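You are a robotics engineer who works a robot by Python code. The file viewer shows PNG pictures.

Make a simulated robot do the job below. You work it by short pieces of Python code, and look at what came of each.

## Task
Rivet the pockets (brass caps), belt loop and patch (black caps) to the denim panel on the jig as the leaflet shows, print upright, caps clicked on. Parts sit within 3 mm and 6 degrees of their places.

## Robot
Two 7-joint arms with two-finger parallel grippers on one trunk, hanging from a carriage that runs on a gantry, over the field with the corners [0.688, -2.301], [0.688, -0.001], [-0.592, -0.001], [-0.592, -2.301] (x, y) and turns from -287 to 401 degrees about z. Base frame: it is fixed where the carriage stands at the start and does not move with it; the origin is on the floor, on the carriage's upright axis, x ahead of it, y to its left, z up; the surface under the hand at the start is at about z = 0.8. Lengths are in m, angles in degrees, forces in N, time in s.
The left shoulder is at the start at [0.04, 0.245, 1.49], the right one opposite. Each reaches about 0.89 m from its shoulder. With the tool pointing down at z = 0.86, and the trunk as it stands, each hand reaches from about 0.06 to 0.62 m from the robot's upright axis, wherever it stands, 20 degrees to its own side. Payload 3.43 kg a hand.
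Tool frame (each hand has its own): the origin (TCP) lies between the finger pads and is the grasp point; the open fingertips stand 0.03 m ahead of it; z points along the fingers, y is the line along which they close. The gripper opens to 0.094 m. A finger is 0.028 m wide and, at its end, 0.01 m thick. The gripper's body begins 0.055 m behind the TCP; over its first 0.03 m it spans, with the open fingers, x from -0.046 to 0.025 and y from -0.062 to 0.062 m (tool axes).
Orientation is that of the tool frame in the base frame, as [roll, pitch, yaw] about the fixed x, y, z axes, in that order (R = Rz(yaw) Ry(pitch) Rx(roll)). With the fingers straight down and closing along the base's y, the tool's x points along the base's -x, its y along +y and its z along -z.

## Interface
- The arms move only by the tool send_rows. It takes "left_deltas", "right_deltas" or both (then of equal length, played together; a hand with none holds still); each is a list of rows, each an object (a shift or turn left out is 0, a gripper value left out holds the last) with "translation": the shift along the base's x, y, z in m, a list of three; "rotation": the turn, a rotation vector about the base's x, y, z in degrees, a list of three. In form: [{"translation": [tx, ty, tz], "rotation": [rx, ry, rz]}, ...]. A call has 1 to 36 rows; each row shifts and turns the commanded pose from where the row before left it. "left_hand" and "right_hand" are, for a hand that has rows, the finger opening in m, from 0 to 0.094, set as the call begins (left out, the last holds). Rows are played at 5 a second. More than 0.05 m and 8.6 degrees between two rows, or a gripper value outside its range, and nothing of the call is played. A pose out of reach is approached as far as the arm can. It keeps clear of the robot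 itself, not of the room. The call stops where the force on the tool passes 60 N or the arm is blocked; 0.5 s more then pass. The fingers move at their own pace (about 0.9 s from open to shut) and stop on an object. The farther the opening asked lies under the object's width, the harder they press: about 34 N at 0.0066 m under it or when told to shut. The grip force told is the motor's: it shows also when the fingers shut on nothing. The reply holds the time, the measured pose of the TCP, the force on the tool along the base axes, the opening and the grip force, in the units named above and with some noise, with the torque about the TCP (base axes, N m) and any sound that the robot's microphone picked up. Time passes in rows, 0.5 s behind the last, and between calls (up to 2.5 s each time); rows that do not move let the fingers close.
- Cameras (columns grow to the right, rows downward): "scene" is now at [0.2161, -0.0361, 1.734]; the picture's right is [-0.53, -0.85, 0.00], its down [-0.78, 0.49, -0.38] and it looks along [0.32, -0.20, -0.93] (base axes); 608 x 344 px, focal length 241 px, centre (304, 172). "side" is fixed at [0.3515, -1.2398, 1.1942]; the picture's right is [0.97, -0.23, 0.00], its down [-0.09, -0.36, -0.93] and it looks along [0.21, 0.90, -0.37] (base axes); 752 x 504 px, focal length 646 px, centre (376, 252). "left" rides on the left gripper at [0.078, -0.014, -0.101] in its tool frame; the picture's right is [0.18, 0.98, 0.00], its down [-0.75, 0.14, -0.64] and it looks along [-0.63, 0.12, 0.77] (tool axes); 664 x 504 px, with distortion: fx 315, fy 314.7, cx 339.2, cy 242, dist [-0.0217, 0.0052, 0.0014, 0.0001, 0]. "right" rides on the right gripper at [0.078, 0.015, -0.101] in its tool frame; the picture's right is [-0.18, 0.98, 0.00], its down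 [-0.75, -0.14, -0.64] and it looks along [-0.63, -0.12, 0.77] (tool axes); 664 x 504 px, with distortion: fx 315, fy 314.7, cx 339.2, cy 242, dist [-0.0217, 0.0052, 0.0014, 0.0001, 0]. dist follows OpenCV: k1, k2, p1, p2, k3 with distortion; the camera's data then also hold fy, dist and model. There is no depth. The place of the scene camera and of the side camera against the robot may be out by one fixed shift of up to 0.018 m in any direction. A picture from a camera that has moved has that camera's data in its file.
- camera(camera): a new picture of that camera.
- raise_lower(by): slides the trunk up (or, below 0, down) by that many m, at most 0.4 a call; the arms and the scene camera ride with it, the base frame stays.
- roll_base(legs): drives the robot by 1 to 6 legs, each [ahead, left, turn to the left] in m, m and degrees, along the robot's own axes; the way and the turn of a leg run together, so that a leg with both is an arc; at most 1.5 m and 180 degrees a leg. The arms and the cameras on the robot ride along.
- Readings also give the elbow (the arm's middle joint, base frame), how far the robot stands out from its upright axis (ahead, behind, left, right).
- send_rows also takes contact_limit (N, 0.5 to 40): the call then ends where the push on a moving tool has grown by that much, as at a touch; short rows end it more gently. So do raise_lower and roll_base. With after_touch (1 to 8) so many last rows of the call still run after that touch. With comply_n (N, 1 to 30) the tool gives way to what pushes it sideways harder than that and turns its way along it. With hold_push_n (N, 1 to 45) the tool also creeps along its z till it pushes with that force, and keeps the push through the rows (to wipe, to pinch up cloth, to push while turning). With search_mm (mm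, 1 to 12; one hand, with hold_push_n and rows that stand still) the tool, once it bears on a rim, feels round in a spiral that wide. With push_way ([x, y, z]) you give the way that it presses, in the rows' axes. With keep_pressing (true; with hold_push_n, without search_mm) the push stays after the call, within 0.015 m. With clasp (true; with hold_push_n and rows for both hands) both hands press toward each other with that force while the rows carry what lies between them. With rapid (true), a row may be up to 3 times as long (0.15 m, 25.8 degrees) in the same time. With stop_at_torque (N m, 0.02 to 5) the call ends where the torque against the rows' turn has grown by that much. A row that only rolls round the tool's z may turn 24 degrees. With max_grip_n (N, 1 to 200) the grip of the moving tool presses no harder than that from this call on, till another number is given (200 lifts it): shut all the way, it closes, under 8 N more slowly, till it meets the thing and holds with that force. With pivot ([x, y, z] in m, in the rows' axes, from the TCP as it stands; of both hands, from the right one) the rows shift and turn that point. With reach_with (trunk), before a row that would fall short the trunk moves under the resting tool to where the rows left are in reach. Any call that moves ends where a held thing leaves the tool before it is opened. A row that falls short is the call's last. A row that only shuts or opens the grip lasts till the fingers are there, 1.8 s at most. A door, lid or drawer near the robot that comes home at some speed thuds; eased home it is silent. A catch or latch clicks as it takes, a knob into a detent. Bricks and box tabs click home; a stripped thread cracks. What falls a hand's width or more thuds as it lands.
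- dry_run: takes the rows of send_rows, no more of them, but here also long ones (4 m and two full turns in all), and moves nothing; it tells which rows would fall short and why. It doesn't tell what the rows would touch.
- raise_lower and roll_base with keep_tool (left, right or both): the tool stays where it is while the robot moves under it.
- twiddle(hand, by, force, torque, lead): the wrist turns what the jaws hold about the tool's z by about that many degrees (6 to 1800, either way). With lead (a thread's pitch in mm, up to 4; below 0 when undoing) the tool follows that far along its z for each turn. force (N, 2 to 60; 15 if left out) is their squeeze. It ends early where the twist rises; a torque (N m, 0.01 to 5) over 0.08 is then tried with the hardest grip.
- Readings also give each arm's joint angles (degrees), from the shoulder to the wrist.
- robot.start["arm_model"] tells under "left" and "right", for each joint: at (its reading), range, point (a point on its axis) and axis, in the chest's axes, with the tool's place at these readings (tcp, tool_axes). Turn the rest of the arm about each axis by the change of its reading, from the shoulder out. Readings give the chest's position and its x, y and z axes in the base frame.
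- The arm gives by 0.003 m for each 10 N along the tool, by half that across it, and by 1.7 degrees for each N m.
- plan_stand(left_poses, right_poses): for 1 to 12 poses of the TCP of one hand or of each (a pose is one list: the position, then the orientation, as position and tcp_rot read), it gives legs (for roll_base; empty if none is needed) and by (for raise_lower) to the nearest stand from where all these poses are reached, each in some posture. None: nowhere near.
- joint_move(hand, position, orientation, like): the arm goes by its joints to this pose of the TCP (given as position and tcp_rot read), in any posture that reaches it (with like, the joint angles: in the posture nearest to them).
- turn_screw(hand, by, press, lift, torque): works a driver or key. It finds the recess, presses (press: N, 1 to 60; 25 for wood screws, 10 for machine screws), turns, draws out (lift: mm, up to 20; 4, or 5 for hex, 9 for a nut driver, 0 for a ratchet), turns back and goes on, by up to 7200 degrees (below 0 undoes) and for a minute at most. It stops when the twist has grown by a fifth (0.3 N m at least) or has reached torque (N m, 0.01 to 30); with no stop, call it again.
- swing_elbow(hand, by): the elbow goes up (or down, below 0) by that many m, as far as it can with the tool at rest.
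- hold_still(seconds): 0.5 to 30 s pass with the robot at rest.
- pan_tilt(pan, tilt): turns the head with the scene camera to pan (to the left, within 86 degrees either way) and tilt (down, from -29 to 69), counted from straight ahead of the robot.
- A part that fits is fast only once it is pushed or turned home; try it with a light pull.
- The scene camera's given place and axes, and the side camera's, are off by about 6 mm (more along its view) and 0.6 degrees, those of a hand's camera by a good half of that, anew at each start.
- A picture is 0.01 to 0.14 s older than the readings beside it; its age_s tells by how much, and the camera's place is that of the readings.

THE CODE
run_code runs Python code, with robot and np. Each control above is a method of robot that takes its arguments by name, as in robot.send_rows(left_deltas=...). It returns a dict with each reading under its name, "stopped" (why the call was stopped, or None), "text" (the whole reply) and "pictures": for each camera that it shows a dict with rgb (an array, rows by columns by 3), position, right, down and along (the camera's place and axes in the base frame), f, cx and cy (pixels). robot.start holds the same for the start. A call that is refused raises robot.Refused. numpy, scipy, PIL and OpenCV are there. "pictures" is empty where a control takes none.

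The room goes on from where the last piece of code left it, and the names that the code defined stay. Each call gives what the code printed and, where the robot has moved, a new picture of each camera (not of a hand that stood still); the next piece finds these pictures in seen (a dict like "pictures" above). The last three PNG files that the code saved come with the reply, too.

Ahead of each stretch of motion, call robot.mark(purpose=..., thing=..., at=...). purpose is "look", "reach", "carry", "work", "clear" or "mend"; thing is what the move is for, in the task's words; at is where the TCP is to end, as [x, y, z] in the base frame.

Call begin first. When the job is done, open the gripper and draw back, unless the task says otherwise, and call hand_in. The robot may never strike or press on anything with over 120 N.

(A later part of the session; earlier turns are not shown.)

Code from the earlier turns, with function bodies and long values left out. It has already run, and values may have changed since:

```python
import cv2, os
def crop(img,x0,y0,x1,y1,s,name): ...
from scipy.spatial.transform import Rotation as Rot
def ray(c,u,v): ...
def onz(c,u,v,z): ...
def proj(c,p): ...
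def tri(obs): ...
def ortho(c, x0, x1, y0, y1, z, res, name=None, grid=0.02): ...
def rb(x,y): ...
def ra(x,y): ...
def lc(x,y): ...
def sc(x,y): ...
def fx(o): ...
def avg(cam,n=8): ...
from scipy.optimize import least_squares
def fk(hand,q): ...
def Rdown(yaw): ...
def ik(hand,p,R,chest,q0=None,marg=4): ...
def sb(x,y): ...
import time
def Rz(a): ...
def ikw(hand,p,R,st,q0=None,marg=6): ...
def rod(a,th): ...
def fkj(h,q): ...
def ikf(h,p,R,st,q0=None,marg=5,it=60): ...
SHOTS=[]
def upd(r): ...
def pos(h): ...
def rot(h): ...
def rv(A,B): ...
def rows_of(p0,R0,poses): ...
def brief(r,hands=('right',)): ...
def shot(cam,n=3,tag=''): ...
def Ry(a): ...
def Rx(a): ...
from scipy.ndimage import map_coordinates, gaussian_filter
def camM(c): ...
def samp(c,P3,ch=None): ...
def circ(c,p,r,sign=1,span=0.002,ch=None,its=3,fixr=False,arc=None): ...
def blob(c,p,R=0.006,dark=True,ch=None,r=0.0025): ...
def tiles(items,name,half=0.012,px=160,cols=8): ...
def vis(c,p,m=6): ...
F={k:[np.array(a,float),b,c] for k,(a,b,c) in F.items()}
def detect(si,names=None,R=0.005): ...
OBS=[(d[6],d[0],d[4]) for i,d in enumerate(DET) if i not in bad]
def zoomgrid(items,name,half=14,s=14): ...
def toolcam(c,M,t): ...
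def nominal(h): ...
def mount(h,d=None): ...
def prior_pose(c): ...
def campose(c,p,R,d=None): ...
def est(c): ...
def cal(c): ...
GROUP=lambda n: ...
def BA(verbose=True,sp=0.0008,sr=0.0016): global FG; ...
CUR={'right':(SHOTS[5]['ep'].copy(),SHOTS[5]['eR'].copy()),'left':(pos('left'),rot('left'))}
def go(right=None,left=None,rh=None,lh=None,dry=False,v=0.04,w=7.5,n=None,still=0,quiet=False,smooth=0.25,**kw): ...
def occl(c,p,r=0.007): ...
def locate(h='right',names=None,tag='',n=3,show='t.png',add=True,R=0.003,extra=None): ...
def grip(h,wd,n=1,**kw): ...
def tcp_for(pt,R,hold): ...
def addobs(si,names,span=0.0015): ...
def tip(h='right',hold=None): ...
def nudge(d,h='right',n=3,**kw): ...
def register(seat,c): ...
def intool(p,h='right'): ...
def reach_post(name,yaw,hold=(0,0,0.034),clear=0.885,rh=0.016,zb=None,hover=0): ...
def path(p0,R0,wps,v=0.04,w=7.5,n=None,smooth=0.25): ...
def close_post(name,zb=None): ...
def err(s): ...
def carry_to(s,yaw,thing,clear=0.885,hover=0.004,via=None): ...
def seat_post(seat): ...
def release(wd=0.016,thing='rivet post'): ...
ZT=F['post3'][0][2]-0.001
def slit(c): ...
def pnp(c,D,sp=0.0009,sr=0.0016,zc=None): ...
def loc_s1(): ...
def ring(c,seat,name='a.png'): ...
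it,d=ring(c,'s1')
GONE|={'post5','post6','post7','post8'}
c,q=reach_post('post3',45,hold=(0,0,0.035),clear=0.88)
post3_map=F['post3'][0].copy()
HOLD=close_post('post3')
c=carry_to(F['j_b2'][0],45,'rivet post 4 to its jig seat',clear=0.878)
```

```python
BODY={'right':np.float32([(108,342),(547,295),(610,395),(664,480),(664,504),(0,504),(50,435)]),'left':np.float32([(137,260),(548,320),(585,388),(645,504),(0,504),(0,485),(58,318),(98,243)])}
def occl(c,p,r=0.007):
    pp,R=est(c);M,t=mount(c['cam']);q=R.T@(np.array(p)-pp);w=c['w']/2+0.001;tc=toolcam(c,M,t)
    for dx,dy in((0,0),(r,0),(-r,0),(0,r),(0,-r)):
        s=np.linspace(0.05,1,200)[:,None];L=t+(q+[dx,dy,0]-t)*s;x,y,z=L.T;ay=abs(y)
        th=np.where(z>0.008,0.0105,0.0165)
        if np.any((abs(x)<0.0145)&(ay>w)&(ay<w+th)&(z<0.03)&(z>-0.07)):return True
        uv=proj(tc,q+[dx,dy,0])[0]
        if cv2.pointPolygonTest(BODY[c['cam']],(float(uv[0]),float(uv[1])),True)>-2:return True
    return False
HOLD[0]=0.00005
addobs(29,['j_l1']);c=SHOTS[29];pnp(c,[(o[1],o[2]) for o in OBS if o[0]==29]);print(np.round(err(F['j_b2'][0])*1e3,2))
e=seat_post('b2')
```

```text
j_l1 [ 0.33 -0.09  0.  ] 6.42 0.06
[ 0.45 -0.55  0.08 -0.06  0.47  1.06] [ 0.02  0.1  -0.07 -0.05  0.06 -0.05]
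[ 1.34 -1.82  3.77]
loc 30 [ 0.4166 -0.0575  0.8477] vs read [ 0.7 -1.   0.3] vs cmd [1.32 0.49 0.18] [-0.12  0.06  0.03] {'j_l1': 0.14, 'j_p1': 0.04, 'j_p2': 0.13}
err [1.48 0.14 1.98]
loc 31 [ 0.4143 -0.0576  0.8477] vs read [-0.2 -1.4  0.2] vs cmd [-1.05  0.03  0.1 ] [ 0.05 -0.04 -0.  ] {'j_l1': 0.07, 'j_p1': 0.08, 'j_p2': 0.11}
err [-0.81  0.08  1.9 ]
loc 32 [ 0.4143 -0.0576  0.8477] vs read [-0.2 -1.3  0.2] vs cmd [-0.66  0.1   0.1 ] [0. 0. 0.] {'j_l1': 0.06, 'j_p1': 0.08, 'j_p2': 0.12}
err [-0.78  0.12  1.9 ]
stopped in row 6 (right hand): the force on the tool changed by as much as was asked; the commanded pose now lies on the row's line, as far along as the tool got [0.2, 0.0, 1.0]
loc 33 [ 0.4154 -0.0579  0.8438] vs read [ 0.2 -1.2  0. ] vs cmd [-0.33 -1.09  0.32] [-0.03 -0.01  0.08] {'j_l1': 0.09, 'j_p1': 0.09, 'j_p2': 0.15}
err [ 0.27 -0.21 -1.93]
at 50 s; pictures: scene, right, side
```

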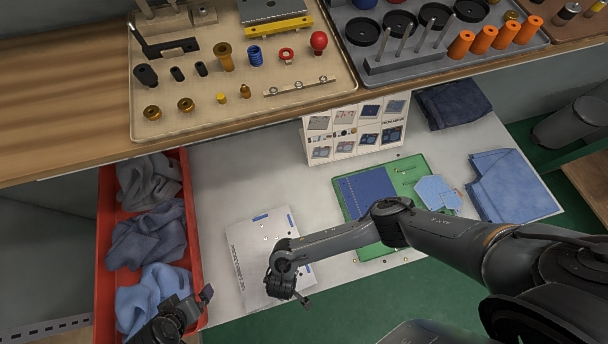

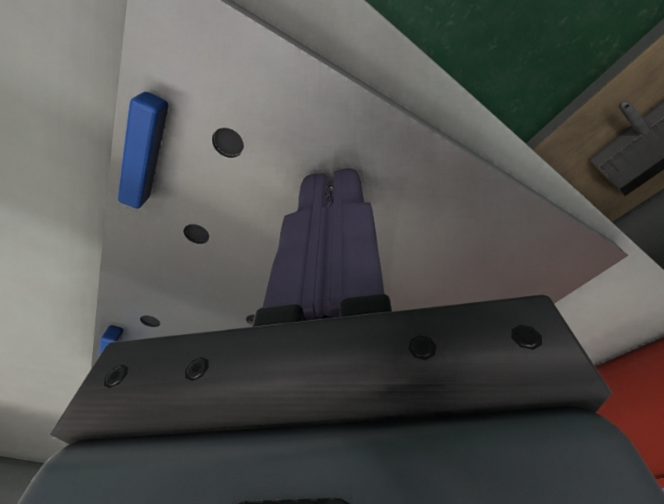

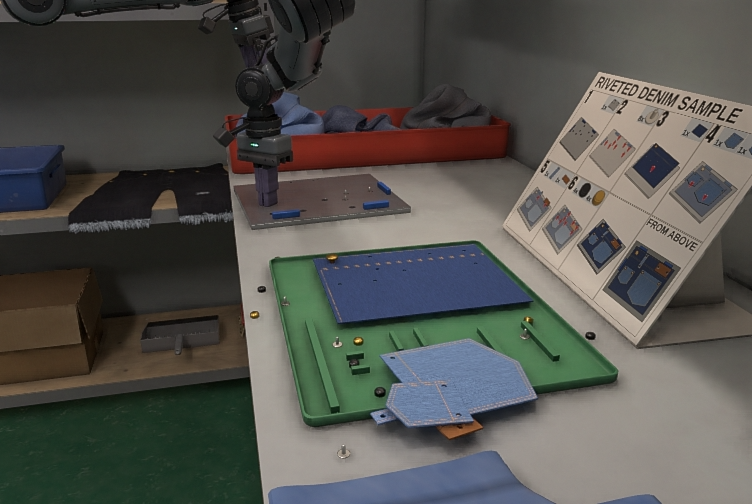

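```python
release()
F['jp_b2']=[F['j_b2'][0]+np.r_[e[:2],-0.0007],0.00555,-1];GONE.add('j_b2')
def reach_hover(p,yaw,hold,hover,clear=0.885,rh=0.016,thing='rivet post',via=None,dry=False,R=None):
    R=Rdown(yaw) if R is None else R;T=tcp_for(p,R,np.array(hold))
    p0=CUR['right'][0];d=T-p0;d[2]=0;u=d/np.linalg.norm(d);wps=[]
    if p0[2]<clear-0.012: wps+=[(p0+[0,0,0.014],None),(np.r_[(p0+u*0.012)[:2],clear],None)]
    wps+=(via or [])+[(np.r_[(T-u*0.02)[:2],max(clear,T[2]+hover+0.008)],R),(T+[0,0,hover],R)]
    if dry: return go(right=wps,dry=True)
    robot.mark(purpose='reach',thing=thing,at=list(map(float,T)))
    go(right=wps,rh=rh,v=0.042);return T
ZF=ZT+0.002
p=F['post5'][0]-[0,0,0.001]
reach_hover(p,0,(0,0,0.034),0.025,dry=True)
reach_hover(p,0,(0,0,0.034),0.025)
c=locate(tag='over post5')
cc=cal(c);ortho(cc,0.39,0.62,-0.75,-0.45,0.8036,0.00025,'a.png',grid=0.01)
```

```text
open 0.0158 None
18 every row is in reach
right t 55.3 p [0.4496, -0.5886, 0.8626] rot [179.7, -0.2, -179.6] F [-0.2, 0.4, -0.2] w 0.0158 g 0.0 q [4.1, 79.4, -81.9, 98.8, -12.9, -18.8, 107.9]
   read-cmd [-2.4  1.1  1. ] [0.3 0.2 0.4] elbow [0.4186, -0.6905, 1.4005]
loc 34 [ 0.4509 -0.5887  0.8637] vs read [ 1.3 -0.4  0.5] vs cmd [-1.1   0.96  2.05] [0.25 0.19 0.38] {'ph_s1': 0.12, 'ph_s2': 0.16, 'ph_l2': 0.12, 'ph_b1': 0.09, 'ph_p1': 0.01, 'ph_p2': 0.13}
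at 55 s; pictures: scene, right, side, t.png, a.png
```

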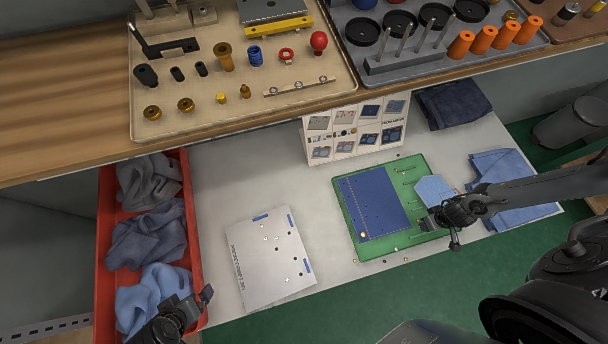

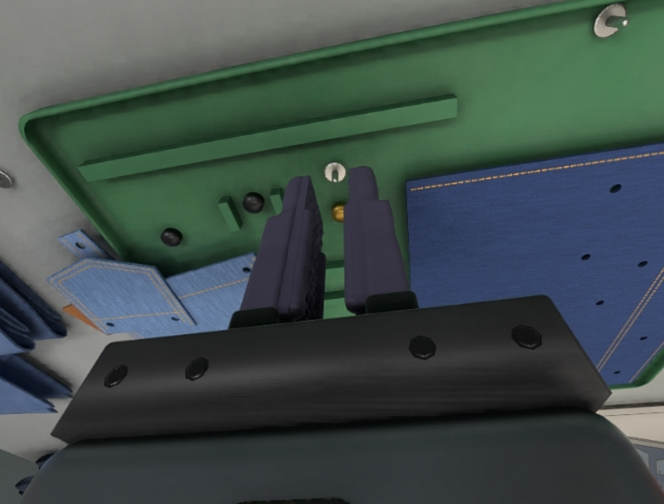

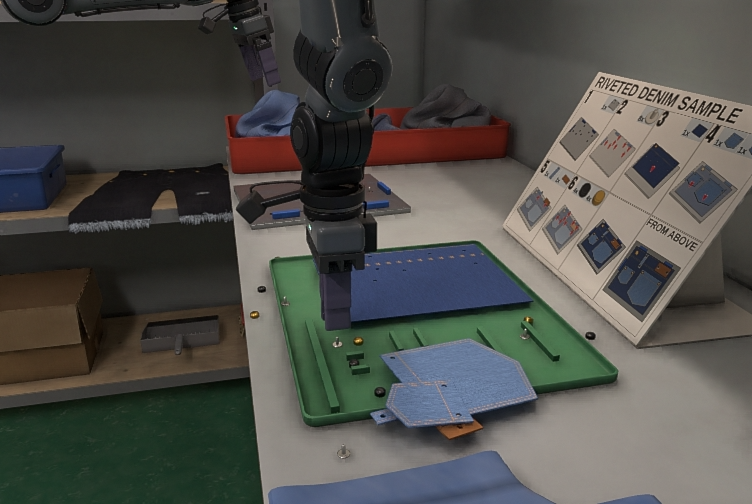

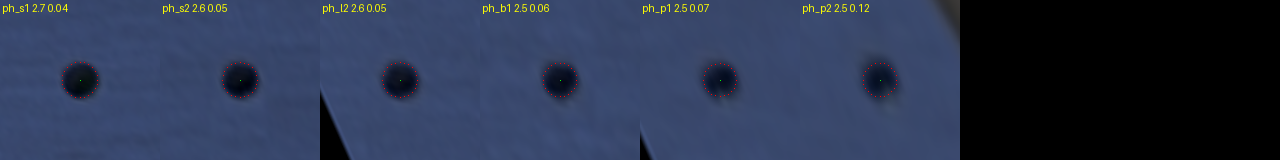

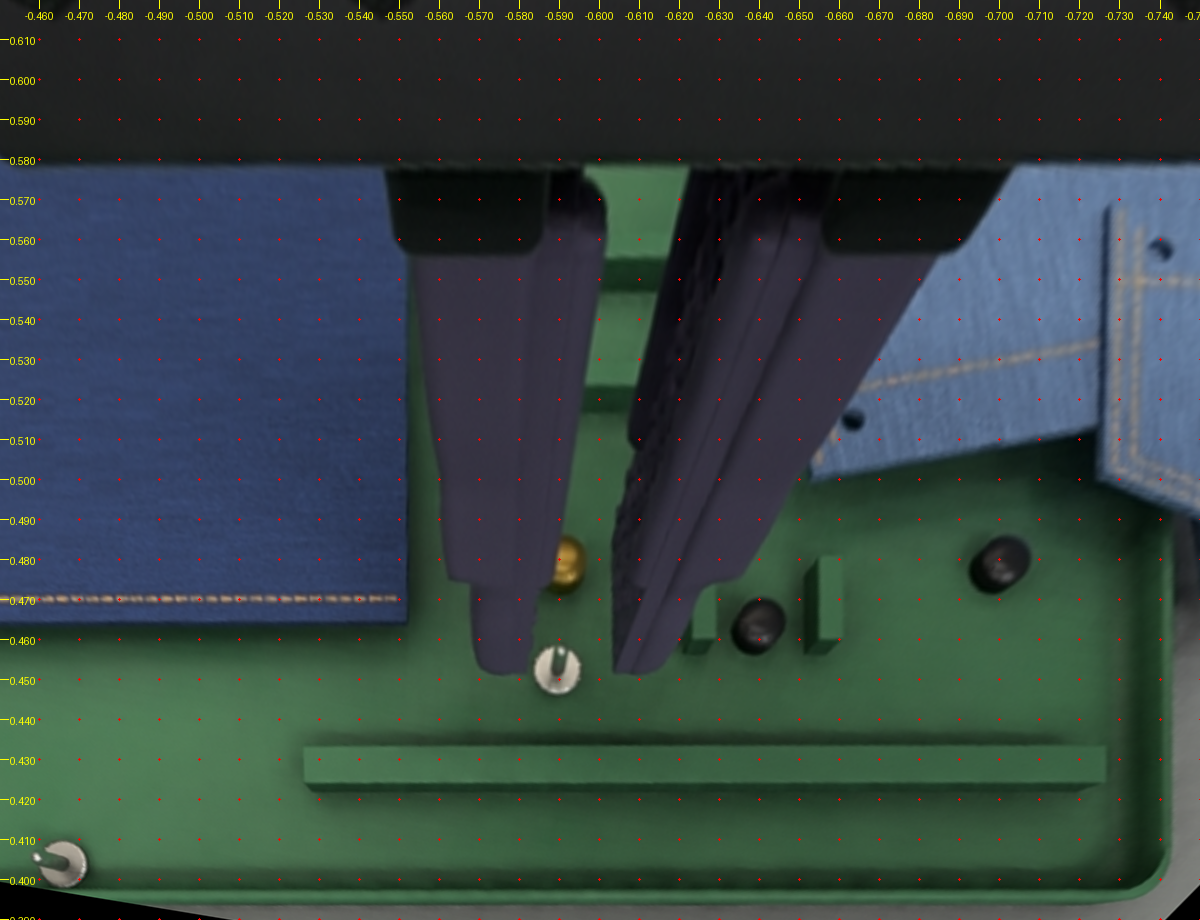

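```python
def addpix(si,name,u,v,z,r,sg,fixr=False,span=0.002):
    cc=cal(SHOTS[si]);p=onz(cc,u,v,z);q,r2,e=circ(cc,p,r,sg,span=span,fixr=fixr);OBS.append((si,name,proj(cc,q)[0]));print(si,name,np.round(q,4),round(r2*1e3,2),round(e,2))
    if name not in F: F[name]=[q,r,sg]
    return (cc,q,r2,f'{si} {name}')
its=[]
its.append(addpix(34,'post5',335,172,0.8036,0.0055,-1));its.append(addpix(1,'post5',237.2,117.6,0.8036,0.0055,-1))
its.append(addpix(34,'post6',610.5,21,0.8036,0.0055,-1));its.append(addpix(1,'post6',332.3,48.8,0.8036,0.0055,-1))
for n,a,b,z in [('bigh1',(247,269.5),(200,170.8),0.818),('smh1',(176,319.5),(165.3,203.8),0.821),('smh2',(109.5,324),(130.5,207.8),0.822),('looph1',(79.5,244.5),(118,157),0.815)]:
    its.append(addpix(34,n,*a,z,0.0026,1,span=0.0015));its.append(addpix(1,n,*b,z,0.0026,1,span=0.0015))
tiles(its,'a.png')
OBS[:]=[o for o in OBS if o[0] not in(12,23,24)]
t=time.time();BA(2);print(time.time()-t);CUR['right']=(c['ep'].copy(),c['eR'].copy())
```

```text
34 post5 [ 0.4525 -0.5893  0.8036] 5.7 0.06
1 post5 [ 0.452  -0.5901  0.8036] 5.77 0.13
34 post6 [ 0.404  -0.4658  0.8036] 5.68 0.06
1 post6 [ 0.4039 -0.4675  0.8036] 5.64 0.05
34 bigh1 [ 0.5021 -0.6549  0.818 ] 2.55 0.06
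1 bigh1 [ 0.5018 -0.6547  0.818 ] 2.2 0.12
34 smh1 [ 0.5369 -0.7213  0.821 ] 2.65 0.05
1 smh1 [ 0.5373 -0.7214  0.821 ] 2.89 0.11
34 smh2 [ 0.5342 -0.7714  0.822 ] 2.56 0.09
1 smh2 [ 0.5343 -0.7715  0.822 ] 2.33 0.11
34 looph1 [ 0.4672 -0.7486  0.815 ] 2.76 0.05
1 looph1 [ 0.4672 -0.7486  0.815 ] 2.79 0.08
0 left start 14 d [-0.   0.1  0.3] [0.02 0.02 0.01] rms 0.07 p [ 0.4624 -0.0196  1.1179]
1 right start 17 d [ 0.1 -0.1  0.5] [-0.02 -0.   -0.07] rms 0.07 p [ 0.4291 -0.4661  1.08  ]
2 right pre-base 13 d [-0.2  0.4 -0.1] [ 0.03  0.08 -0.02] rms 0.04 p [ 0.5114 -0.2818  0.9506]
5 right post-base 12 d [-0.6  0.2 -0.3] [0.03 0.05 0.01] rms 0.04 p [ 0.5066 -0.2806  0.9508]
7 right over post1 6 d [-0.4  0.6 -0. ] [ 0.06  0.01 -0.07] rms 0.04 p [ 0.5331 -0.2536  0.853 ]
8 right at post1 4 d [-0.1  0.3 -0.1] [ 0.02 -0.02 -0.02] rms 0.05 p [ 0.5343 -0.2538  0.8341]
9 right gripped post1 4 d [ 0.1  0.3 -0.1] [ 0.01  0.   -0.03] rms 0.03 p [ 0.5347 -0.2539  0.8341]
10 right over l2 3 d [ 0.1 -0.3 -0.8] [ 0.    0.   -0.02] rms 0.03 p [ 0.5643 -0.0602  0.8503]
11 right over l2 b 2 d [ 0.1 -0.3  0.1] [ 0.    0.   -0.01] rms 0.02 p [ 0.5608 -0.0578  0.8486]
13 right over l2 d 2 d [ 0.1 -0.2 -0.1] [ 0.    0.   -0.01] rms 0.01 p [ 0.5627 -0.0574  0.8473]
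14 right l2 touch 2 d [-0.3 -0.3 -0.1] [ 0.01  0.01 -0.02] rms 0.02 p [ 0.563  -0.0576  0.844 ]
15 right l2 released 2 d [-0.3  0.3  0. ] [ 0.01  0.01 -0.01] rms 0.01 p [ 0.5668 -0.062   0.88  ]
16 right at post2 3 d [-0.  -0.5  0. ] [-0.03 -0.02  0.04] rms 0.03 p [ 0.4948 -0.2908  0.832 ]
17 right gripped post2 4 d [ 0.4 -0.3  0.4] [-0.05 -0.11  0.06] rms 0.06 p [ 0.496  -0.2908  0.8348]
18 right over rivet post 2 to its jig seat 3 d [0.1 0.5 0.1] [-0.   -0.    0.04] rms 0.03 p [ 0.5742 -0.0182  0.8505]
20 right touch s2 3 d [-0.3 -0.1  0.2] [-0.01 -0.    0.02] rms 0.02 p [ 0.5725 -0.0173  0.8448]
29 right over rivet post 4 to its jig seat 3 d [0.4 0.1 0. ] [0.   0.01 0.01] rms 0.02 p [ 0.4164 -0.0588  0.8495]
33 right touch b2 3 d [ 0.2 -0.5 -0. ] [-0.    0.01  0.02] rms 0.01 p [ 0.4153 -0.0572  0.8438]
34 right over post5 12 d [ 0.6 -0.3  0.2] [ 0.    0.01 -0.01] rms 0.03 p [ 0.4502 -0.5886  0.8634]
mountR [-0.41  2.23  5.17 -0.87  0.73 -4.73] [0.43 0.21 1.05 1.14 1.15 1.07] L [ 0.17  0.71 -4.04  1.4   5.    0.71] fg [ 1.   14.1  -0.14] cost 26.6 469
bigh1 [ 0.5008 -0.6545  0.8182] [0.89 0.76 1.44]
j_b1 [ 0.5249 -0.0475  0.8119] [0.44 0.4  1.13]
j_b2 [ 0.4153 -0.0571  0.8119] [0.43 0.43 1.13]
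j_l1 [ 0.5672 -0.106   0.812 ] [0.48 0.36 1.13]
j_l2 [ 0.563  -0.0583  0.8119] [0.58 0.49 1.13]
j_p1 [ 0.4747 -0.1041  0.8119] [0.42 0.35 1.12]
j_p2 [ 0.419  -0.109   0.8119] [0.41 0.36 1.13]
j_s1 [ 0.6225 -0.0137  0.8119] [0.71 0.57 1.13]
j_s2 [ 0.5725 -0.0182  0.8119] [0.53 0.48 1.13]
jp_l2 [ 0.5629 -0.0578  0.8115] [2.06 0.41 4.84]
looph1 [ 0.4663 -0.7485  0.8146] [0.94 1.39 1.69]
ph_b1 [ 0.5812 -0.4182  0.8139] [0.59 0.36 1.16]
ph_b2 [ 0.6913 -0.4184  0.8139] [0.73 0.42 1.16]
ph_l1 [ 0.5442 -0.3562  0.8139] [0.52 0.31 1.15]
ph_l2 [ 0.5442 -0.4042  0.8139] [0.55 0.34 1.15]
ph_p1 [ 0.6363 -0.3663  0.8139] [0.62 0.35 1.15]
ph_p2 [ 0.6924 -0.3664  0.8139] [0.7  0.38 1.16]
ph_s1 [ 0.4811 -0.4431  0.8139] [0.54 0.38 1.16]
ph_s2 [ 0.5311 -0.4431  0.8139] [0.58 0.38 1.16]
post1 [ 0.5339 -0.2533  0.8014] [0.49 0.35 1.17]
post2 [ 0.4956 -0.2915  0.8014] [0.46 0.31 1.16]
post3 [ 0.4224 -0.2253  0.8015] [0.41 0.39 1.16]
post5 [ 0.4506 -0.5889  0.8057] [0.71 0.56 1.42]
post6 [ 0.4031 -0.4671  0.8053] [0.52 0.43 1.23]
smh1 [ 0.5367 -0.7219  0.82  ] [1.04 1.04 1.49]
smh2 [ 0.5334 -0.7716  0.8215] [1.09 1.3  1.56]
9.318212032318115
at 55 s; pictures: a.png
```

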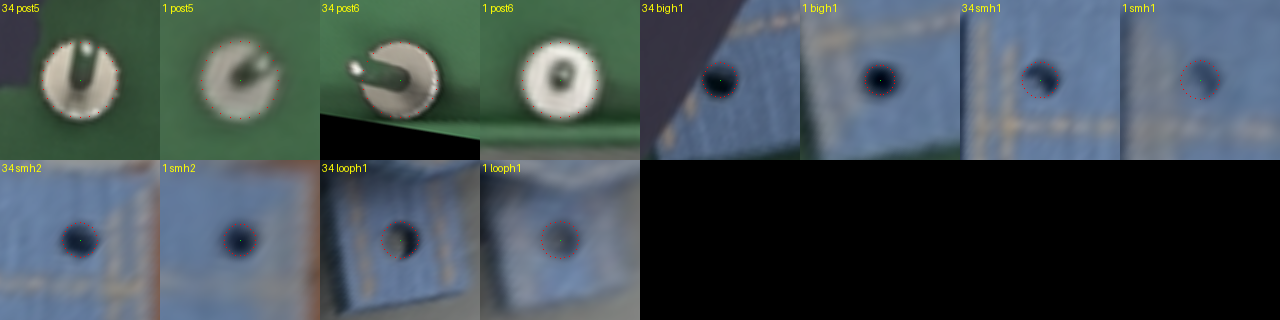

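```python
JOFF={'s2':(-0.00032,0.00016),'s1':(-0.0003,0.0),'b2':(0.00027,-0.0002),'l2':(-0.00005,0.00045)}
def refresh():
    for k,o in JOFF.items(): F['jp_'+k][0]=F['j_'+k][0]+np.r_[o,-0.0007]
refresh();ZT=F['post3'][0][2]-0.001;ZF=ZT+0.004
for k in('post5','post6'):F[k][1]=0.0056;F[k][2]=-1
GONE-={'post5','post6'}
def descend_post(name,R,hold,zb,rh=None):
    p=F[name][0].copy();p[2]=zb;T=tcp_for(p,R,np.array(hold))
    go(right=[(T+[0,0,0.012],R),(T,R)],v=0.02,rh=rh)
    c=locate(tag='at '+name,show=None,names=[k for k in F if k!=name])
    cc=cal(c);q,r2,e=circ(cc,F[name][0],0.0055,0,span=0.0012,fixr=True)
    print('post map',np.round(intool(F[name][0])*1e3,2),'seen',np.round(intool(q)*1e3,2),round(e,2))
    tiles([(cc,q,0.0055,name)],'a.png',half=0.02,px=500,cols=1);return c,q
c,q=descend_post('post5',Rdown(0),(0,0,0.034),ZF)
h=intool(q)
if 0.0315<h[2]<0.035 and abs(h[1])<0.0025 and abs(h[0])<0.003:
    HOLD=close_post('post5',zb=ZF);slit(SHOTS[-1])
```

```text
right t 56.4 p [0.4504, -0.5892, 0.8376] rot [179.6, -0.3, 180.0] F [0.0, 0.1, 0.1] w 0.0158 g 0.0 q [3.8, 75.4, -81.7, 93.5, -12.5, -17.6, 107.5]
   read-cmd [-0.2 -0.3 -0.9] [ 0.4  0.3 -0. ] elbow [0.4206, -0.6837, 1.3751]
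loc 35 [ 0.4513 -0.5892  0.8388] vs read [0.1 0.1 0.6] vs cmd [ 0.7  -0.25  0.29] [ 0.28  0.2  -0.1 ] {'ph_s2': 0.11, 'ph_b1': 0.03, 'ph_p2': 0.12, 'smh2': 0.38, 'looph1': 0.24}
post map [ 0.58  0.09 33.09] seen [ 7.000e-01 -3.000e-02  3.309e+01] 0.13
right t 57.3 p [0.4501, -0.5892, 0.8376] rot [179.6, -0.2, 180.0] F [0.0, -0.6, 0.7] w 0.0031 g 12.8 q [3.7, 75.4, -81.8, 93.6, -12.3, -17.8, 107.4]
loc 36 [ 0.451  -0.5891  0.8386] vs read [0.5 0.3 0.3] vs cmd [-0.34  0.14 -0.13] [-0.1  -0.13 -0.03] {'ph_s2': 0.13, 'ph_b1': 0.08, 'ph_p2': 0.19, 'bigh1': 0.05, 'smh2': 0.36, 'looph1': 0.19}
hold [ 0.32  0.   34.16]
{168: 31, 169: 31, 170: 32, 171: 32, 172: 30, 173: 28, 174: 26, 175: 24, 176: 22, 177: 20, 178: 17, 179: 16, 180: 15, 181: 18, 182: 21, 183: 24, 184: 32, 185: 36, 186: 34, 187: 34, 188: 34, 189: 34, 190: 34, 191: 34, 192: 36, 193: 39, 194: 43, 195: 45, 196: 49, 197: 65, 198: 59, 199: 47}
at 57 s; pictures: scene, right, side, a.png, b.png
```

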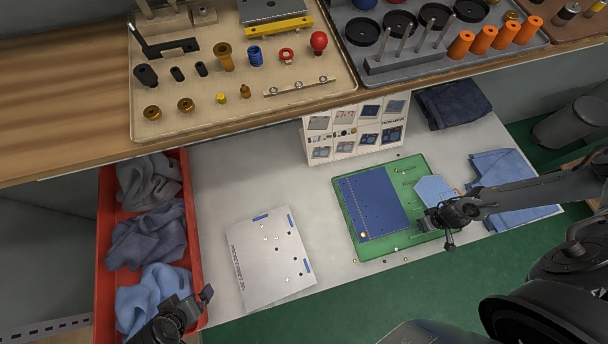

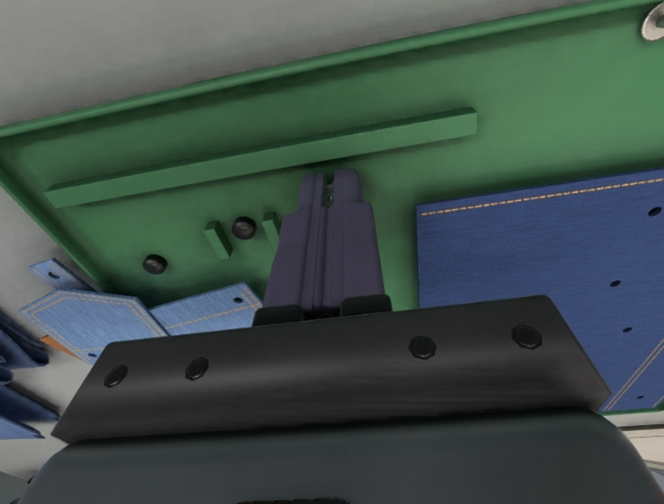

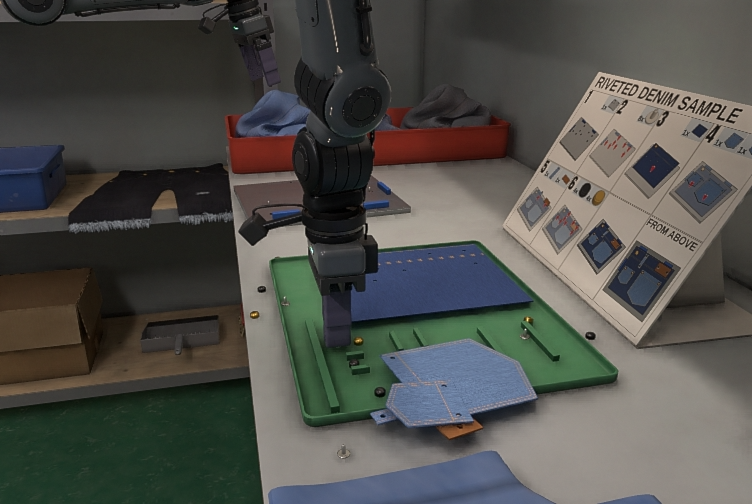

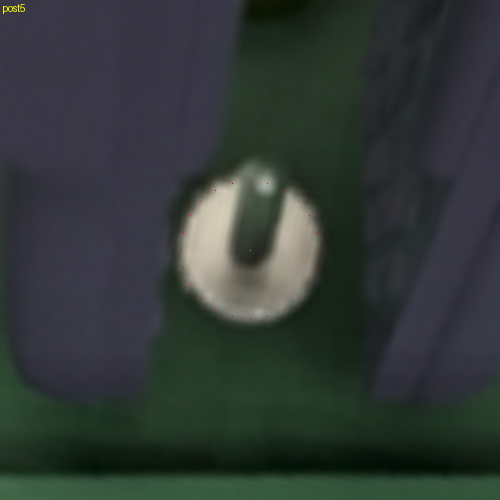

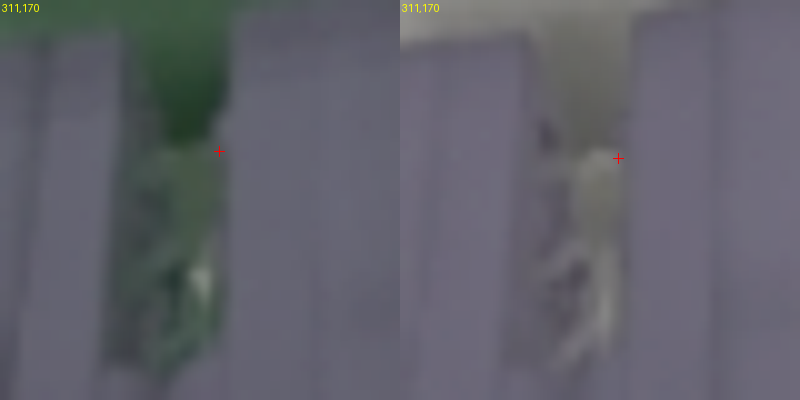

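```python
def seat_post(seat,aim=(0,0)):
    s=F['j_'+seat][0]+np.r_[aim,0]
    for k,hz in enumerate((0.003,0.0012)):
        e=err(s)
        if np.linalg.norm(e[:2])<(0.0010 if k else 0.0006): break
        nudge(np.r_[-0.85*e[:2],min(0,hz-e[2])],n=3,quiet=True);locate(tag='aim',show=None,add=False);print('err',np.round(err(s)*1e3,2))
    e=err(s)
    rows=[{'translation':[float(-0.8*e[0]),float(-0.8*e[1]),float(-max(0.0005,e[2]-0.0005))]}]+[{'translation':[0,0,-0.0009]}]*5
    r=upd(robot.send_rows(right_deltas=rows,contact_limit=4));print(r['stopped'],r['right_wrist_force']);CUR['right']=(pos('right'),rot('right'))
    c=locate(tag='touch '+seat,show=None);e=err(F['j_'+seat][0]);print('err',np.round(e*1e3,2));return e
HOLD[0]=0.0004
c=carry_to(F['j_p2'][0],45,'rivet post 5 to its jig seat',clear=0.88,hover=0.006)
e=seat_post('p2')
```

```text
right t 61.1 p [0.4198, -0.1098, 0.8511] rot [-179.8, 0.0, -134.8] F [-0.4, -0.3, 1.0] w 0.0031 g 13.0 q [23.5, 16.3, -83.3, 85.7, -57.2, -59.7, 106.6]
   read-cmd [ 0.6 -1.1 -1. ] [-0.14 -0.14  0.2 ] elbow [0.4702, -0.4057, 1.1832]
loc 37 [ 0.4199 -0.1098  0.852 ] vs read [0.1 0.2 0.2] vs cmd [ 0.7  -1.09 -0.1 ] [-0.13 -0.2   0.2 ] {'jp_b2': 0.01}
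err [ 0.82 -1.17  5.9 ]
loc 38 [ 0.4199 -0.1078  0.8484] vs read [0.6 0.4 0.6] vs cmd [ 0.67  1.04 -0.66] [ 0.04  0.08 -0.  ] {'jp_b2': 0.04}
err [0.74 0.89 2.34]
loc 39 [ 0.4189 -0.1085  0.8472] vs read [-0.2  0.2  0.1] vs cmd [-0.42  0.03 -0.05] [ 0.01 -0.01  0.01] {'jp_b2': 0.01}
err [-0.3   0.18  1.15]
stopped in row 6 (right hand): the force on the tool changed by as much as was asked; the commanded pose now lies on the row's line, as far along as the tool got [0.6, -0.1, 0.9]
loc 40 [ 0.4186 -0.109   0.8457] vs read [0.9 0.2 0.6] vs cmd [0.39 0.75 1.18] [0.   0.02 0.01] {'jp_b2': 0.04}
err [-0.57 -0.33 -0.41]
at 65 s; pictures: scene, right, side
```

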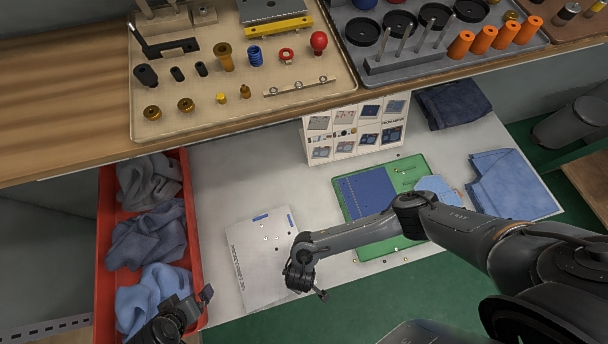

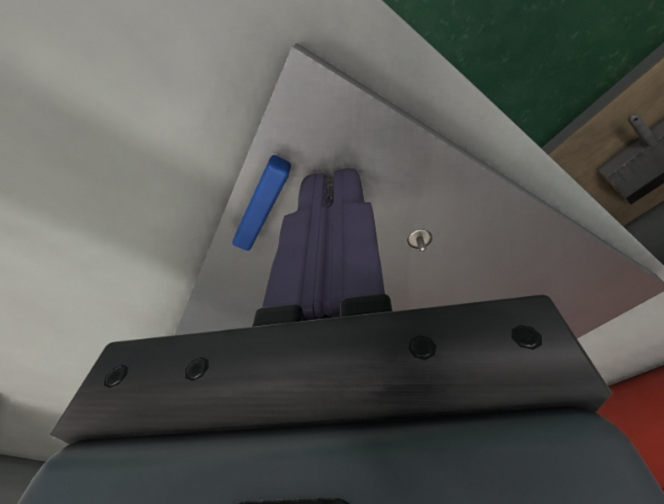

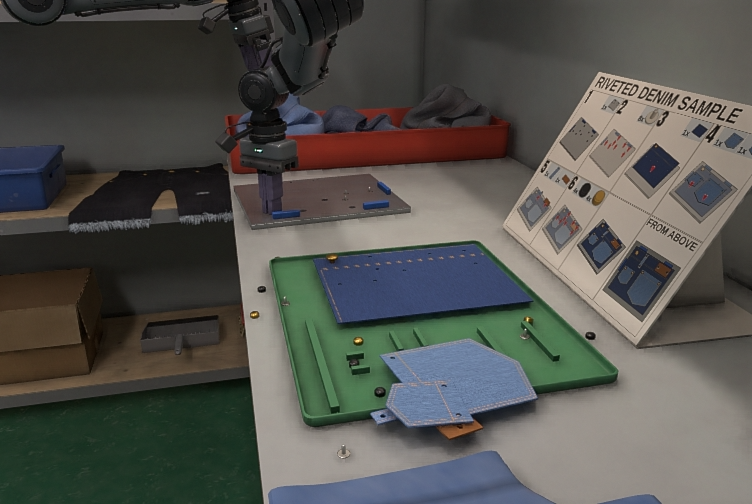

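```python
from scipy.spatial import ConvexHull
def boxpts(b,rad=0.001):
    cx,cy,L,W,H,a=b;z0=F['j_l1'][0][2];out=[]
    for sx in(-1,1):
        for sy in(-1,1):
            for z in(z0,z0+H):
                out.append([cx+sx*L/2*np.cos(a)-sy*W/2*np.sin(a),cy+sx*L/2*np.sin(a)+sy*W/2*np.cos(a),z])
    return np.array(out)
def hull_dist(uv,Q):
    eq=ConvexHull(uv).equations;return (Q@eq[:,:2].T+eq[:,2]).max(1)
def blue_edge(c,b,sp=4):
    cc=cal(c);uv=proj(cc,boxpts(b));H=ConvexHull(uv);V=uv[H.vertices];im=c['rgb'].astype(float);g=im[...,0]*0.6+im[...,1]*0.4-0.15*im[...,2];Q=[]
    chroma=im[...,2]-im[...,0]
    for i in range(len(V)):
        A,B=V[i],V[(i+1)%len(V)];l=np.linalg.norm(B-A)
        if l<7:continue
        t=(B-A)/l;n=np.array([t[1],-t[0]])
        for s in np.arange(3,l-3,1.5):
            rr=np.arange(-sp,sp,0.1);X=A+t*s+rr[:,None]*n
            if X.min()<2 or X[:,0].max()>661 or X[:,1].max()>501: continue
            ch=map_coordinates(chroma,[X[:,1],X[:,0]],order=1)
            if ch[0]<15 or ch[-1]>8: continue
            I=map_coordinates(im[...,0],[X[:,1],X[:,0]],order=3);G=np.gradient(gaussian_filter(I,3));k=G.argmax()
            if 2<k<len(rr)-3 and G[k]>0.6:Q.append(X[k])
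    return np.array(Q)
ja=np.arctan2(*(F['j_p1'][0]-F['j_p2'][0])[[1,0]]);print(np.degrees(ja))
BOX={'A':np.array([0.441,-0.1305,0.05,0.008,0.009,ja]),'B':np.array([0.612,-0.116,0.05,0.008,0.009,ja]),'C':np.array([0.6525,-0.011,0.05,0.008,0.009,ja+np.pi/2])}
use={'A':[2,5,7,9,29,33],'B':[10,14,15,18,20],'C':[18,20,25]}
for nm in 'AB':
    for it in range(3):
        E=[(cal(SHOTS[i]),blue_edge(SHOTS[i],BOX[nm],7 if it==0 else 3)) for i in use[nm]];E=[e for e in E if len(e[1])]
        def f(x):
            b=np.r_[x[:5]*1e-3,BOX[nm][5]];return np.concatenate([hull_dist(proj(cc,boxpts(b)),Q) for cc,Q in E])
        s=least_squares(f,BOX[nm][:5]*1e3,loss='soft_l1',f_scale=0.3);BOX[nm][:5]=s.x*1e-3
    print(nm,np.round(s.x,2),np.median(abs(s.fun)),[len(e[1]) for e in E])
def pnp2(c,D,boxes='AB',sp=0.0009,sr=0.0016):
    p0,R0=prior_pose(c);X=np.array([F[d[0]][0] for d in D]).reshape(-1,3);U=np.array([d[1] for d in D]).reshape(-1,2)
    for it in range(2):
        E=[(boxpts(BOX[b]),blue_edge(c,BOX[b],3)) for b in boxes if vis(cal(c),boxpts(BOX[b]).mean(0))];E=[e for e in E if len(e[1])>15]
        def f(x):
            x=x*1e-3;cc=campose(c,p0+x[:3],Rot.from_rotvec(x[3:]).as_matrix()@R0);e=(proj(cc,X)-U).ravel()/0.2
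            ee=[hull_dist(proj(cc,B),Q) for B,Q in E];ee=[q/(1+(q/0.4)**2)**0.25/0.3*np.sqrt(8/len(q)) for q in ee]
            return np.concatenate([x[:3]/sp,x[3:]/sr,e]+ee)
        s=least_squares(f,np.zeros(6));x=s.x*1e-3;c['ep']=p0+x[:3];c['eR']=Rot.from_rotvec(x[3:]).as_matrix()@R0
    CUR[c['cam']]=(c['ep'].copy(),c['eR'].copy());print('pnp2',np.round(s.x,2),np.round(s.fun[6:6+U.size]*0.2,2),[len(e[1]) for e in E],round(s.cost,1))
c=SHOTS[40];pnp2(c,[(o[1],o[2]) for o in OBS if o[0]==40]);print(np.round(err(F['j_p2'][0])*1e3,2))
it,d=ring(SHOTS[37],'b2');tiles([it],'a.png',half=0.01,px=500,cols=1)
zoomgrid([(c['rgb'],331,190,[proj(toolcam(c,*mount('right')),HOLD+[0.0055,0,-0.0012])[0]])],'b.png',half=20,s=12)
```

```text
5.002280502480561
A [ 440.61 -136.09   49.06    8.23   11.22] 0.1891744243276321 [103, 99, 101, 50, 53, 49]
B [ 621.71 -241.22   50.34  268.41    8.43] 0.24679165682528037 [21, 25, 23, 35, 37]
pnp2 [ 0.59 -0.17  0.9   0.9   0.02 -1.5 ] [-0.04  0.16] [76] 2.9
[-0.89 -0.66 -0.08]
b2 rim vs map [ 0.29 -0.02] 0.14 post in seat [-0.05 -0.24] 0.06
at 65 s; pictures: a.png, b.png
```

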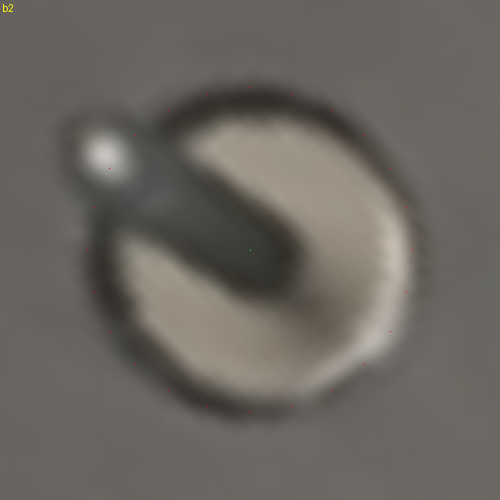

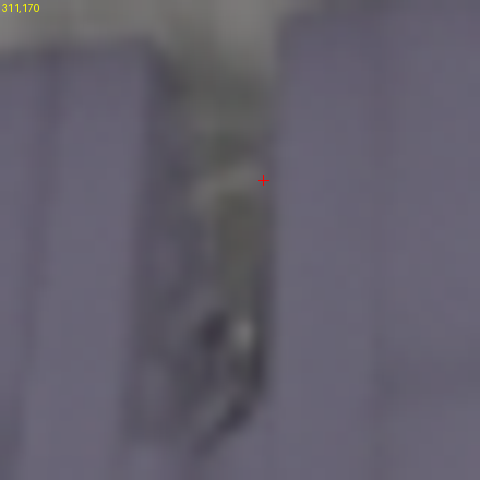

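```python
zj=F['j_l1'][0][2]
p=onz(cal(SHOTS[40]),295,44,zj);print(p)
its=[]
for i in(2,5,27,37,39,40):
    c=SHOTS[i];c.setdefault('ep',prior_pose(c)[0]);c.setdefault('eR',prior_pose(c)[1]);its.append((cal(c),p,0.0,f'{i}'))
tiles(its,'a.png',half=0.012,px=400,cols=3)
for i in (37,38,39,40):
    c=SHOTS[i];cc=cal(c);q,r2,e2=circ(cc,F['jp_b2'][0],0.00555,-1,span=0.0012);pnp2(c,[('jp_b2',proj(cc,q)[0])],'A');print(i,np.round(err(F['j_p2'][0])*1e3,2),c['tcp'],prior_pose(c)[0])
```

```text
[ 0.37552557 -0.1555363   0.81198917]
pnp2 [-0.02  0.26  0.    0.7   0.11 -1.24] [-0.05  0.13] [75] 1.5
37 [ 0.75 -1.11  5.72] [ 0.4198 -0.1098  0.8511] [ 0.41988845 -0.11001888  0.85181181]
pnp2 [ 0.34  0.21  0.85  0.54 -0.07 -1.1 ] [-0.03  0.1 ] [76] 1.9
38 [0.52 0.67 2.61] [ 0.4193 -0.1071  0.8469] [ 0.41934786 -0.10820263  0.84785045]
pnp2 [-0.58 -0.33  0.64  0.62  0.06 -0.92] [-0.01  0.1 ] [76] 1.9
39 [-0.7  -0.32  1.74] [ 0.4189 -0.1089  0.8472] [ 0.41903179 -0.10866918  0.84718735]
pnp2 [ 0.59 -0.17  0.91  0.91  0.02 -1.51] [-0.04  0.16] [76] 2.9
40 [-0.89 -0.66 -0.07] [ 0.4182 -0.1097  0.8445] [ 0.41769194 -0.10913222  0.84511109]
at 65 s; pictures: a.png
```

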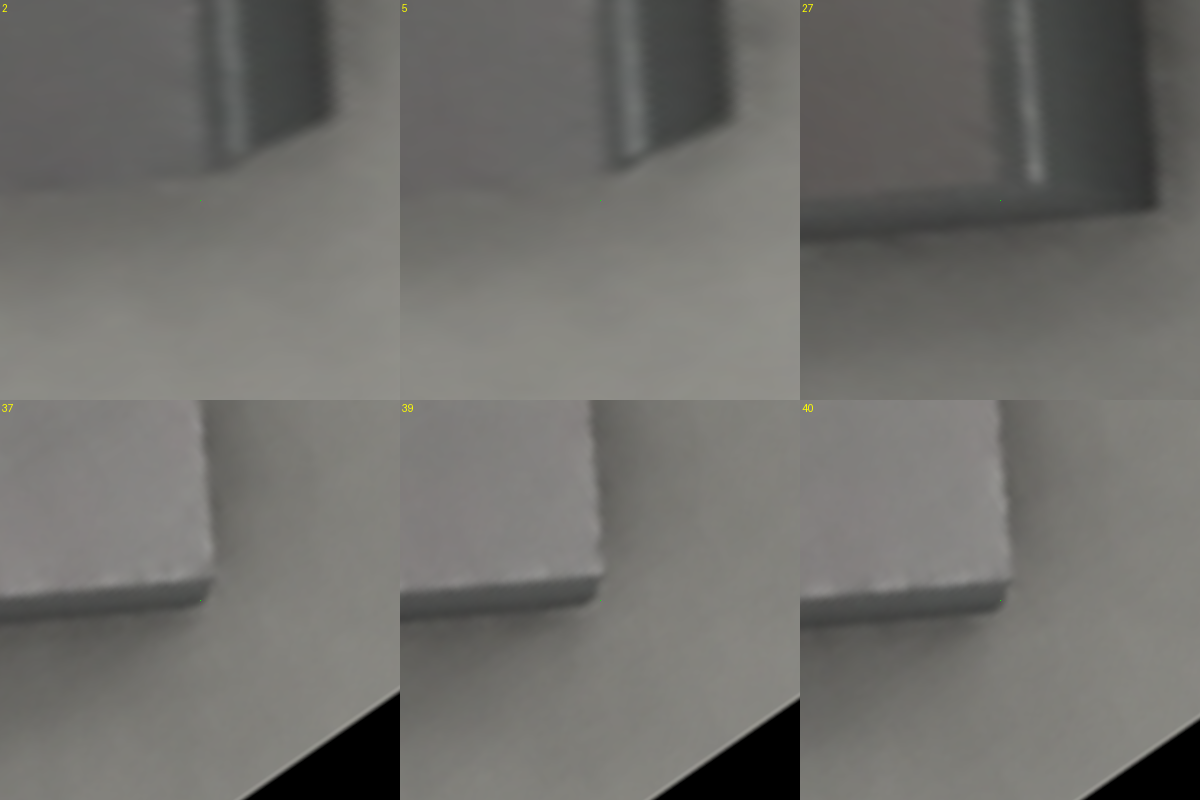

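```python
JOFF['b2']=(0.0001,-0.0002);refresh()
rows=[{'translation':[0.0004,0.0004,0.0008]},{'translation':[0.0004,0.0003,0]}]+[{'translation':[0,0,-0.0009]}]*7
r=upd(robot.send_rows(right_deltas=rows,contact_limit=4));brief(r);CUR['right']=(pos('right'),rot('right'))
c=shot('right',4,'p2 again');c['ep'],c['eR']=prior_pose(c);cc=cal(c);q,r2,e2=circ(cc,F['jp_b2'][0],0.00555,-1,span=0.0016);pnp2(c,[('jp_b2',proj(cc,q)[0])],'A');print(np.round(err(F['j_p2'][0])*1e3,2))
zoomgrid([(c['rgb'],331,190,[proj(toolcam(c,*mount('right')),HOLD+[0.0055,0,-0.0012])[0]])],'b.png',half=20,s=12)
```

```text
right t 66.2 p [0.4185, -0.1076, 0.8448] rot [-179.8, 0.0, -134.8] F [0.9, 0.5, 0.0] w 0.0031 g 13.3 q [23.4, 16.0, -84.0, 84.6, -55.4, -59.3, 105.2]
STOPPED stopped in row 6 (right hand): the force on the tool changed by as much as was asked; the commanded pose now lies on the row's line, as far along as the tool got
pnp2 [ 0.2   0.15 -0.38  0.59 -0.07  0.08] [-0.01  0.02] [139] 20.0
[ 0.13  1.13 -1.49]
at 66 s; pictures: scene, side, b.png
```

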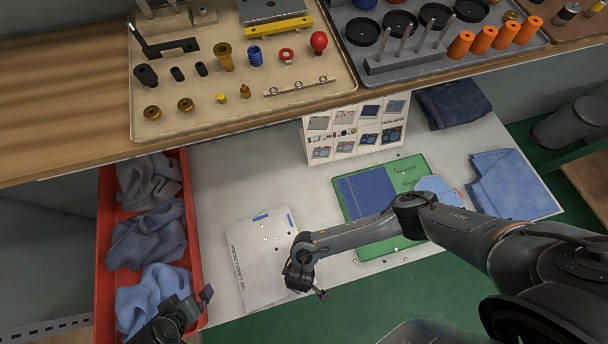

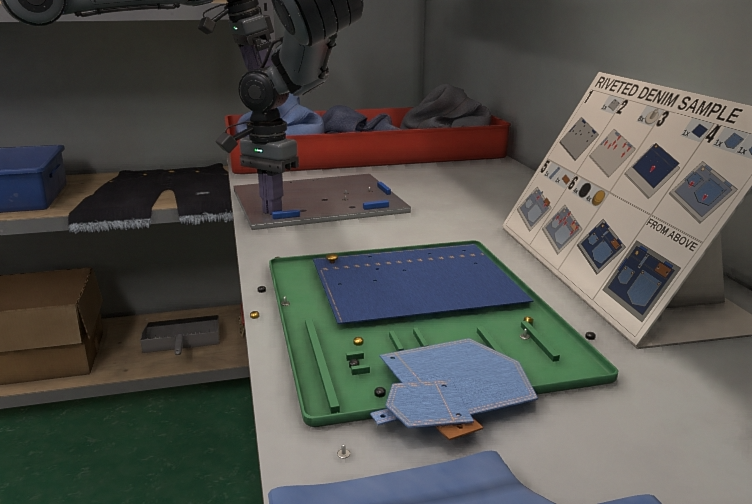

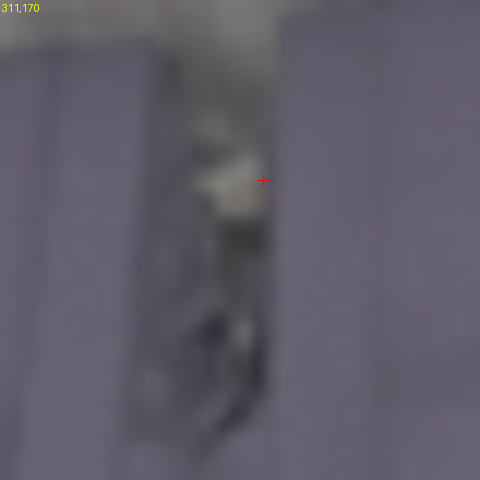

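```python
def track(A,B,u,v,h=12):
    a=A['rgb'].astype(np.float32).mean(2);b=B['rgb'].astype(np.float32).mean(2)
    Y,X=np.mgrid[v-h:v+h+1,u-h:u+h+1].astype(float);T=map_coordinates(a,[Y,X],order=3);T=(T-T.mean())/T.std()
    def f(d):
        I=map_coordinates(b,[Y+d[1],X+d[0]],order=3);return ((I-I.mean())/I.std()-T).ravel()
    best=min(((np.abs(f([i,j])).mean(),i,j) for i in range(-10,11,2) for j in range(-10,11,2)))
    s=least_squares(f,best[1:],diff_step=None,x_scale=1,method='lm');return s.x,np.std(s.fun)
def relpose(A,B,pts):
    cA=cal(A);X=[];U=[]
    for u,v,z in pts:
        d,e=track(A,B,u,v);X.append(onz(cA,u,v,z));U.append([u+d[0],v+d[1]])
    X=np.array(X);U=np.array(U)
    def f(x):
        x=x*1e-3;return np.r_[(proj(campose(B,A['ep']+x[:3],Rot.from_rotvec(x[3:]).as_matrix()@A['eR']),X)-U).ravel()/0.1,x[3:]/0.001]
    s=least_squares(f,np.zeros(6));print('rel',np.round(s.x,2),np.round(s.fun[:-3]*0.1,2));return s.x*1e-3
pts=[(295,46,zj),(420,239,zj),(281,163,zj+0.008),(242,243,zj+0.006)]
for j in (37,38,39,41): print(j);relpose(SHOTS[40],SHOTS[j],pts)
crop(SHOTS[41]['rgb'],200,20,460,280,4,'a.png')
```

```text
37
rel [ 1.52 -0.45  5.86 -0.21 -2.38 -0.  ] [-0.04  0.08 -0.11  0.    0.16 -0.36 -0.03  0.33]
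38
rel [ 1.23  1.27  2.89 -0.07 -1.06  0.92] [-0.09 -0.02 -0.12  0.05  0.12 -0.16  0.09  0.18]
39
rel [ 0.1   0.29  1.94 -0.15 -0.75  1.15] [-0.08  0.01 -0.04  0.01  0.11 -0.12  0.03  0.12]
41
rel [ 0.42  0.78  0.03 -0.09  0.01 -0.11] [ 0.02 -0.02 -0.02 -0.   -0.02  0.02  0.03  0.01]
at 66 s; pictures: a.png
```

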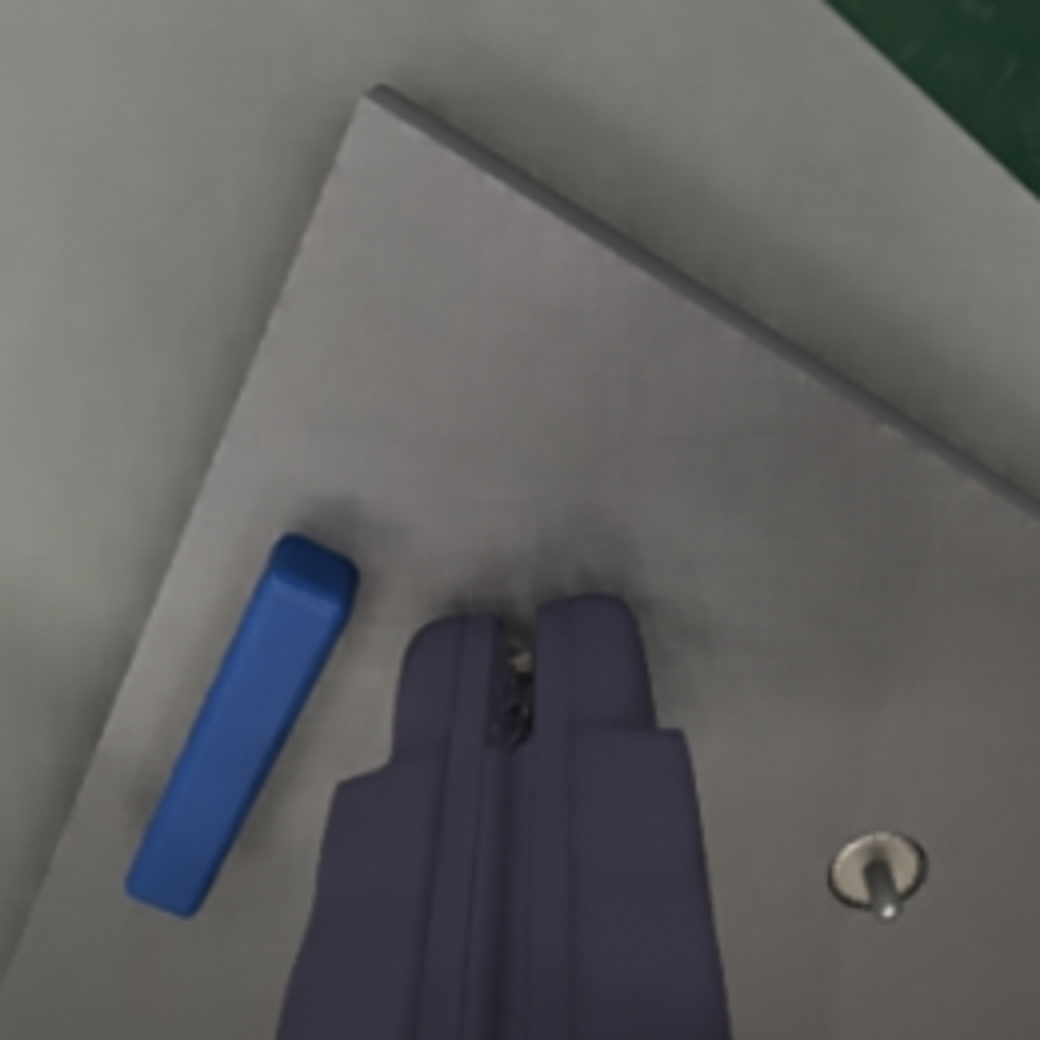

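```python
release(0.018)
c=shot('right',5,'p2 open');c['ep'],c['eR']=SHOTS[40]['ep']+[0.00042,0.00078,0],SHOTS[40]['eR'];CUR['right']=(c['ep'].copy(),c['eR'].copy())
it,d=ring(c,'p2');tiles([it],'a.png',half=0.01,px=600,cols=1)
```

```text
open 0.0178 None
p2 rim vs map [-1.06  0.07] 0.11 post in seat [0.38 0.11] 0.09
at 67 s; pictures: scene, right, side, a.png
```

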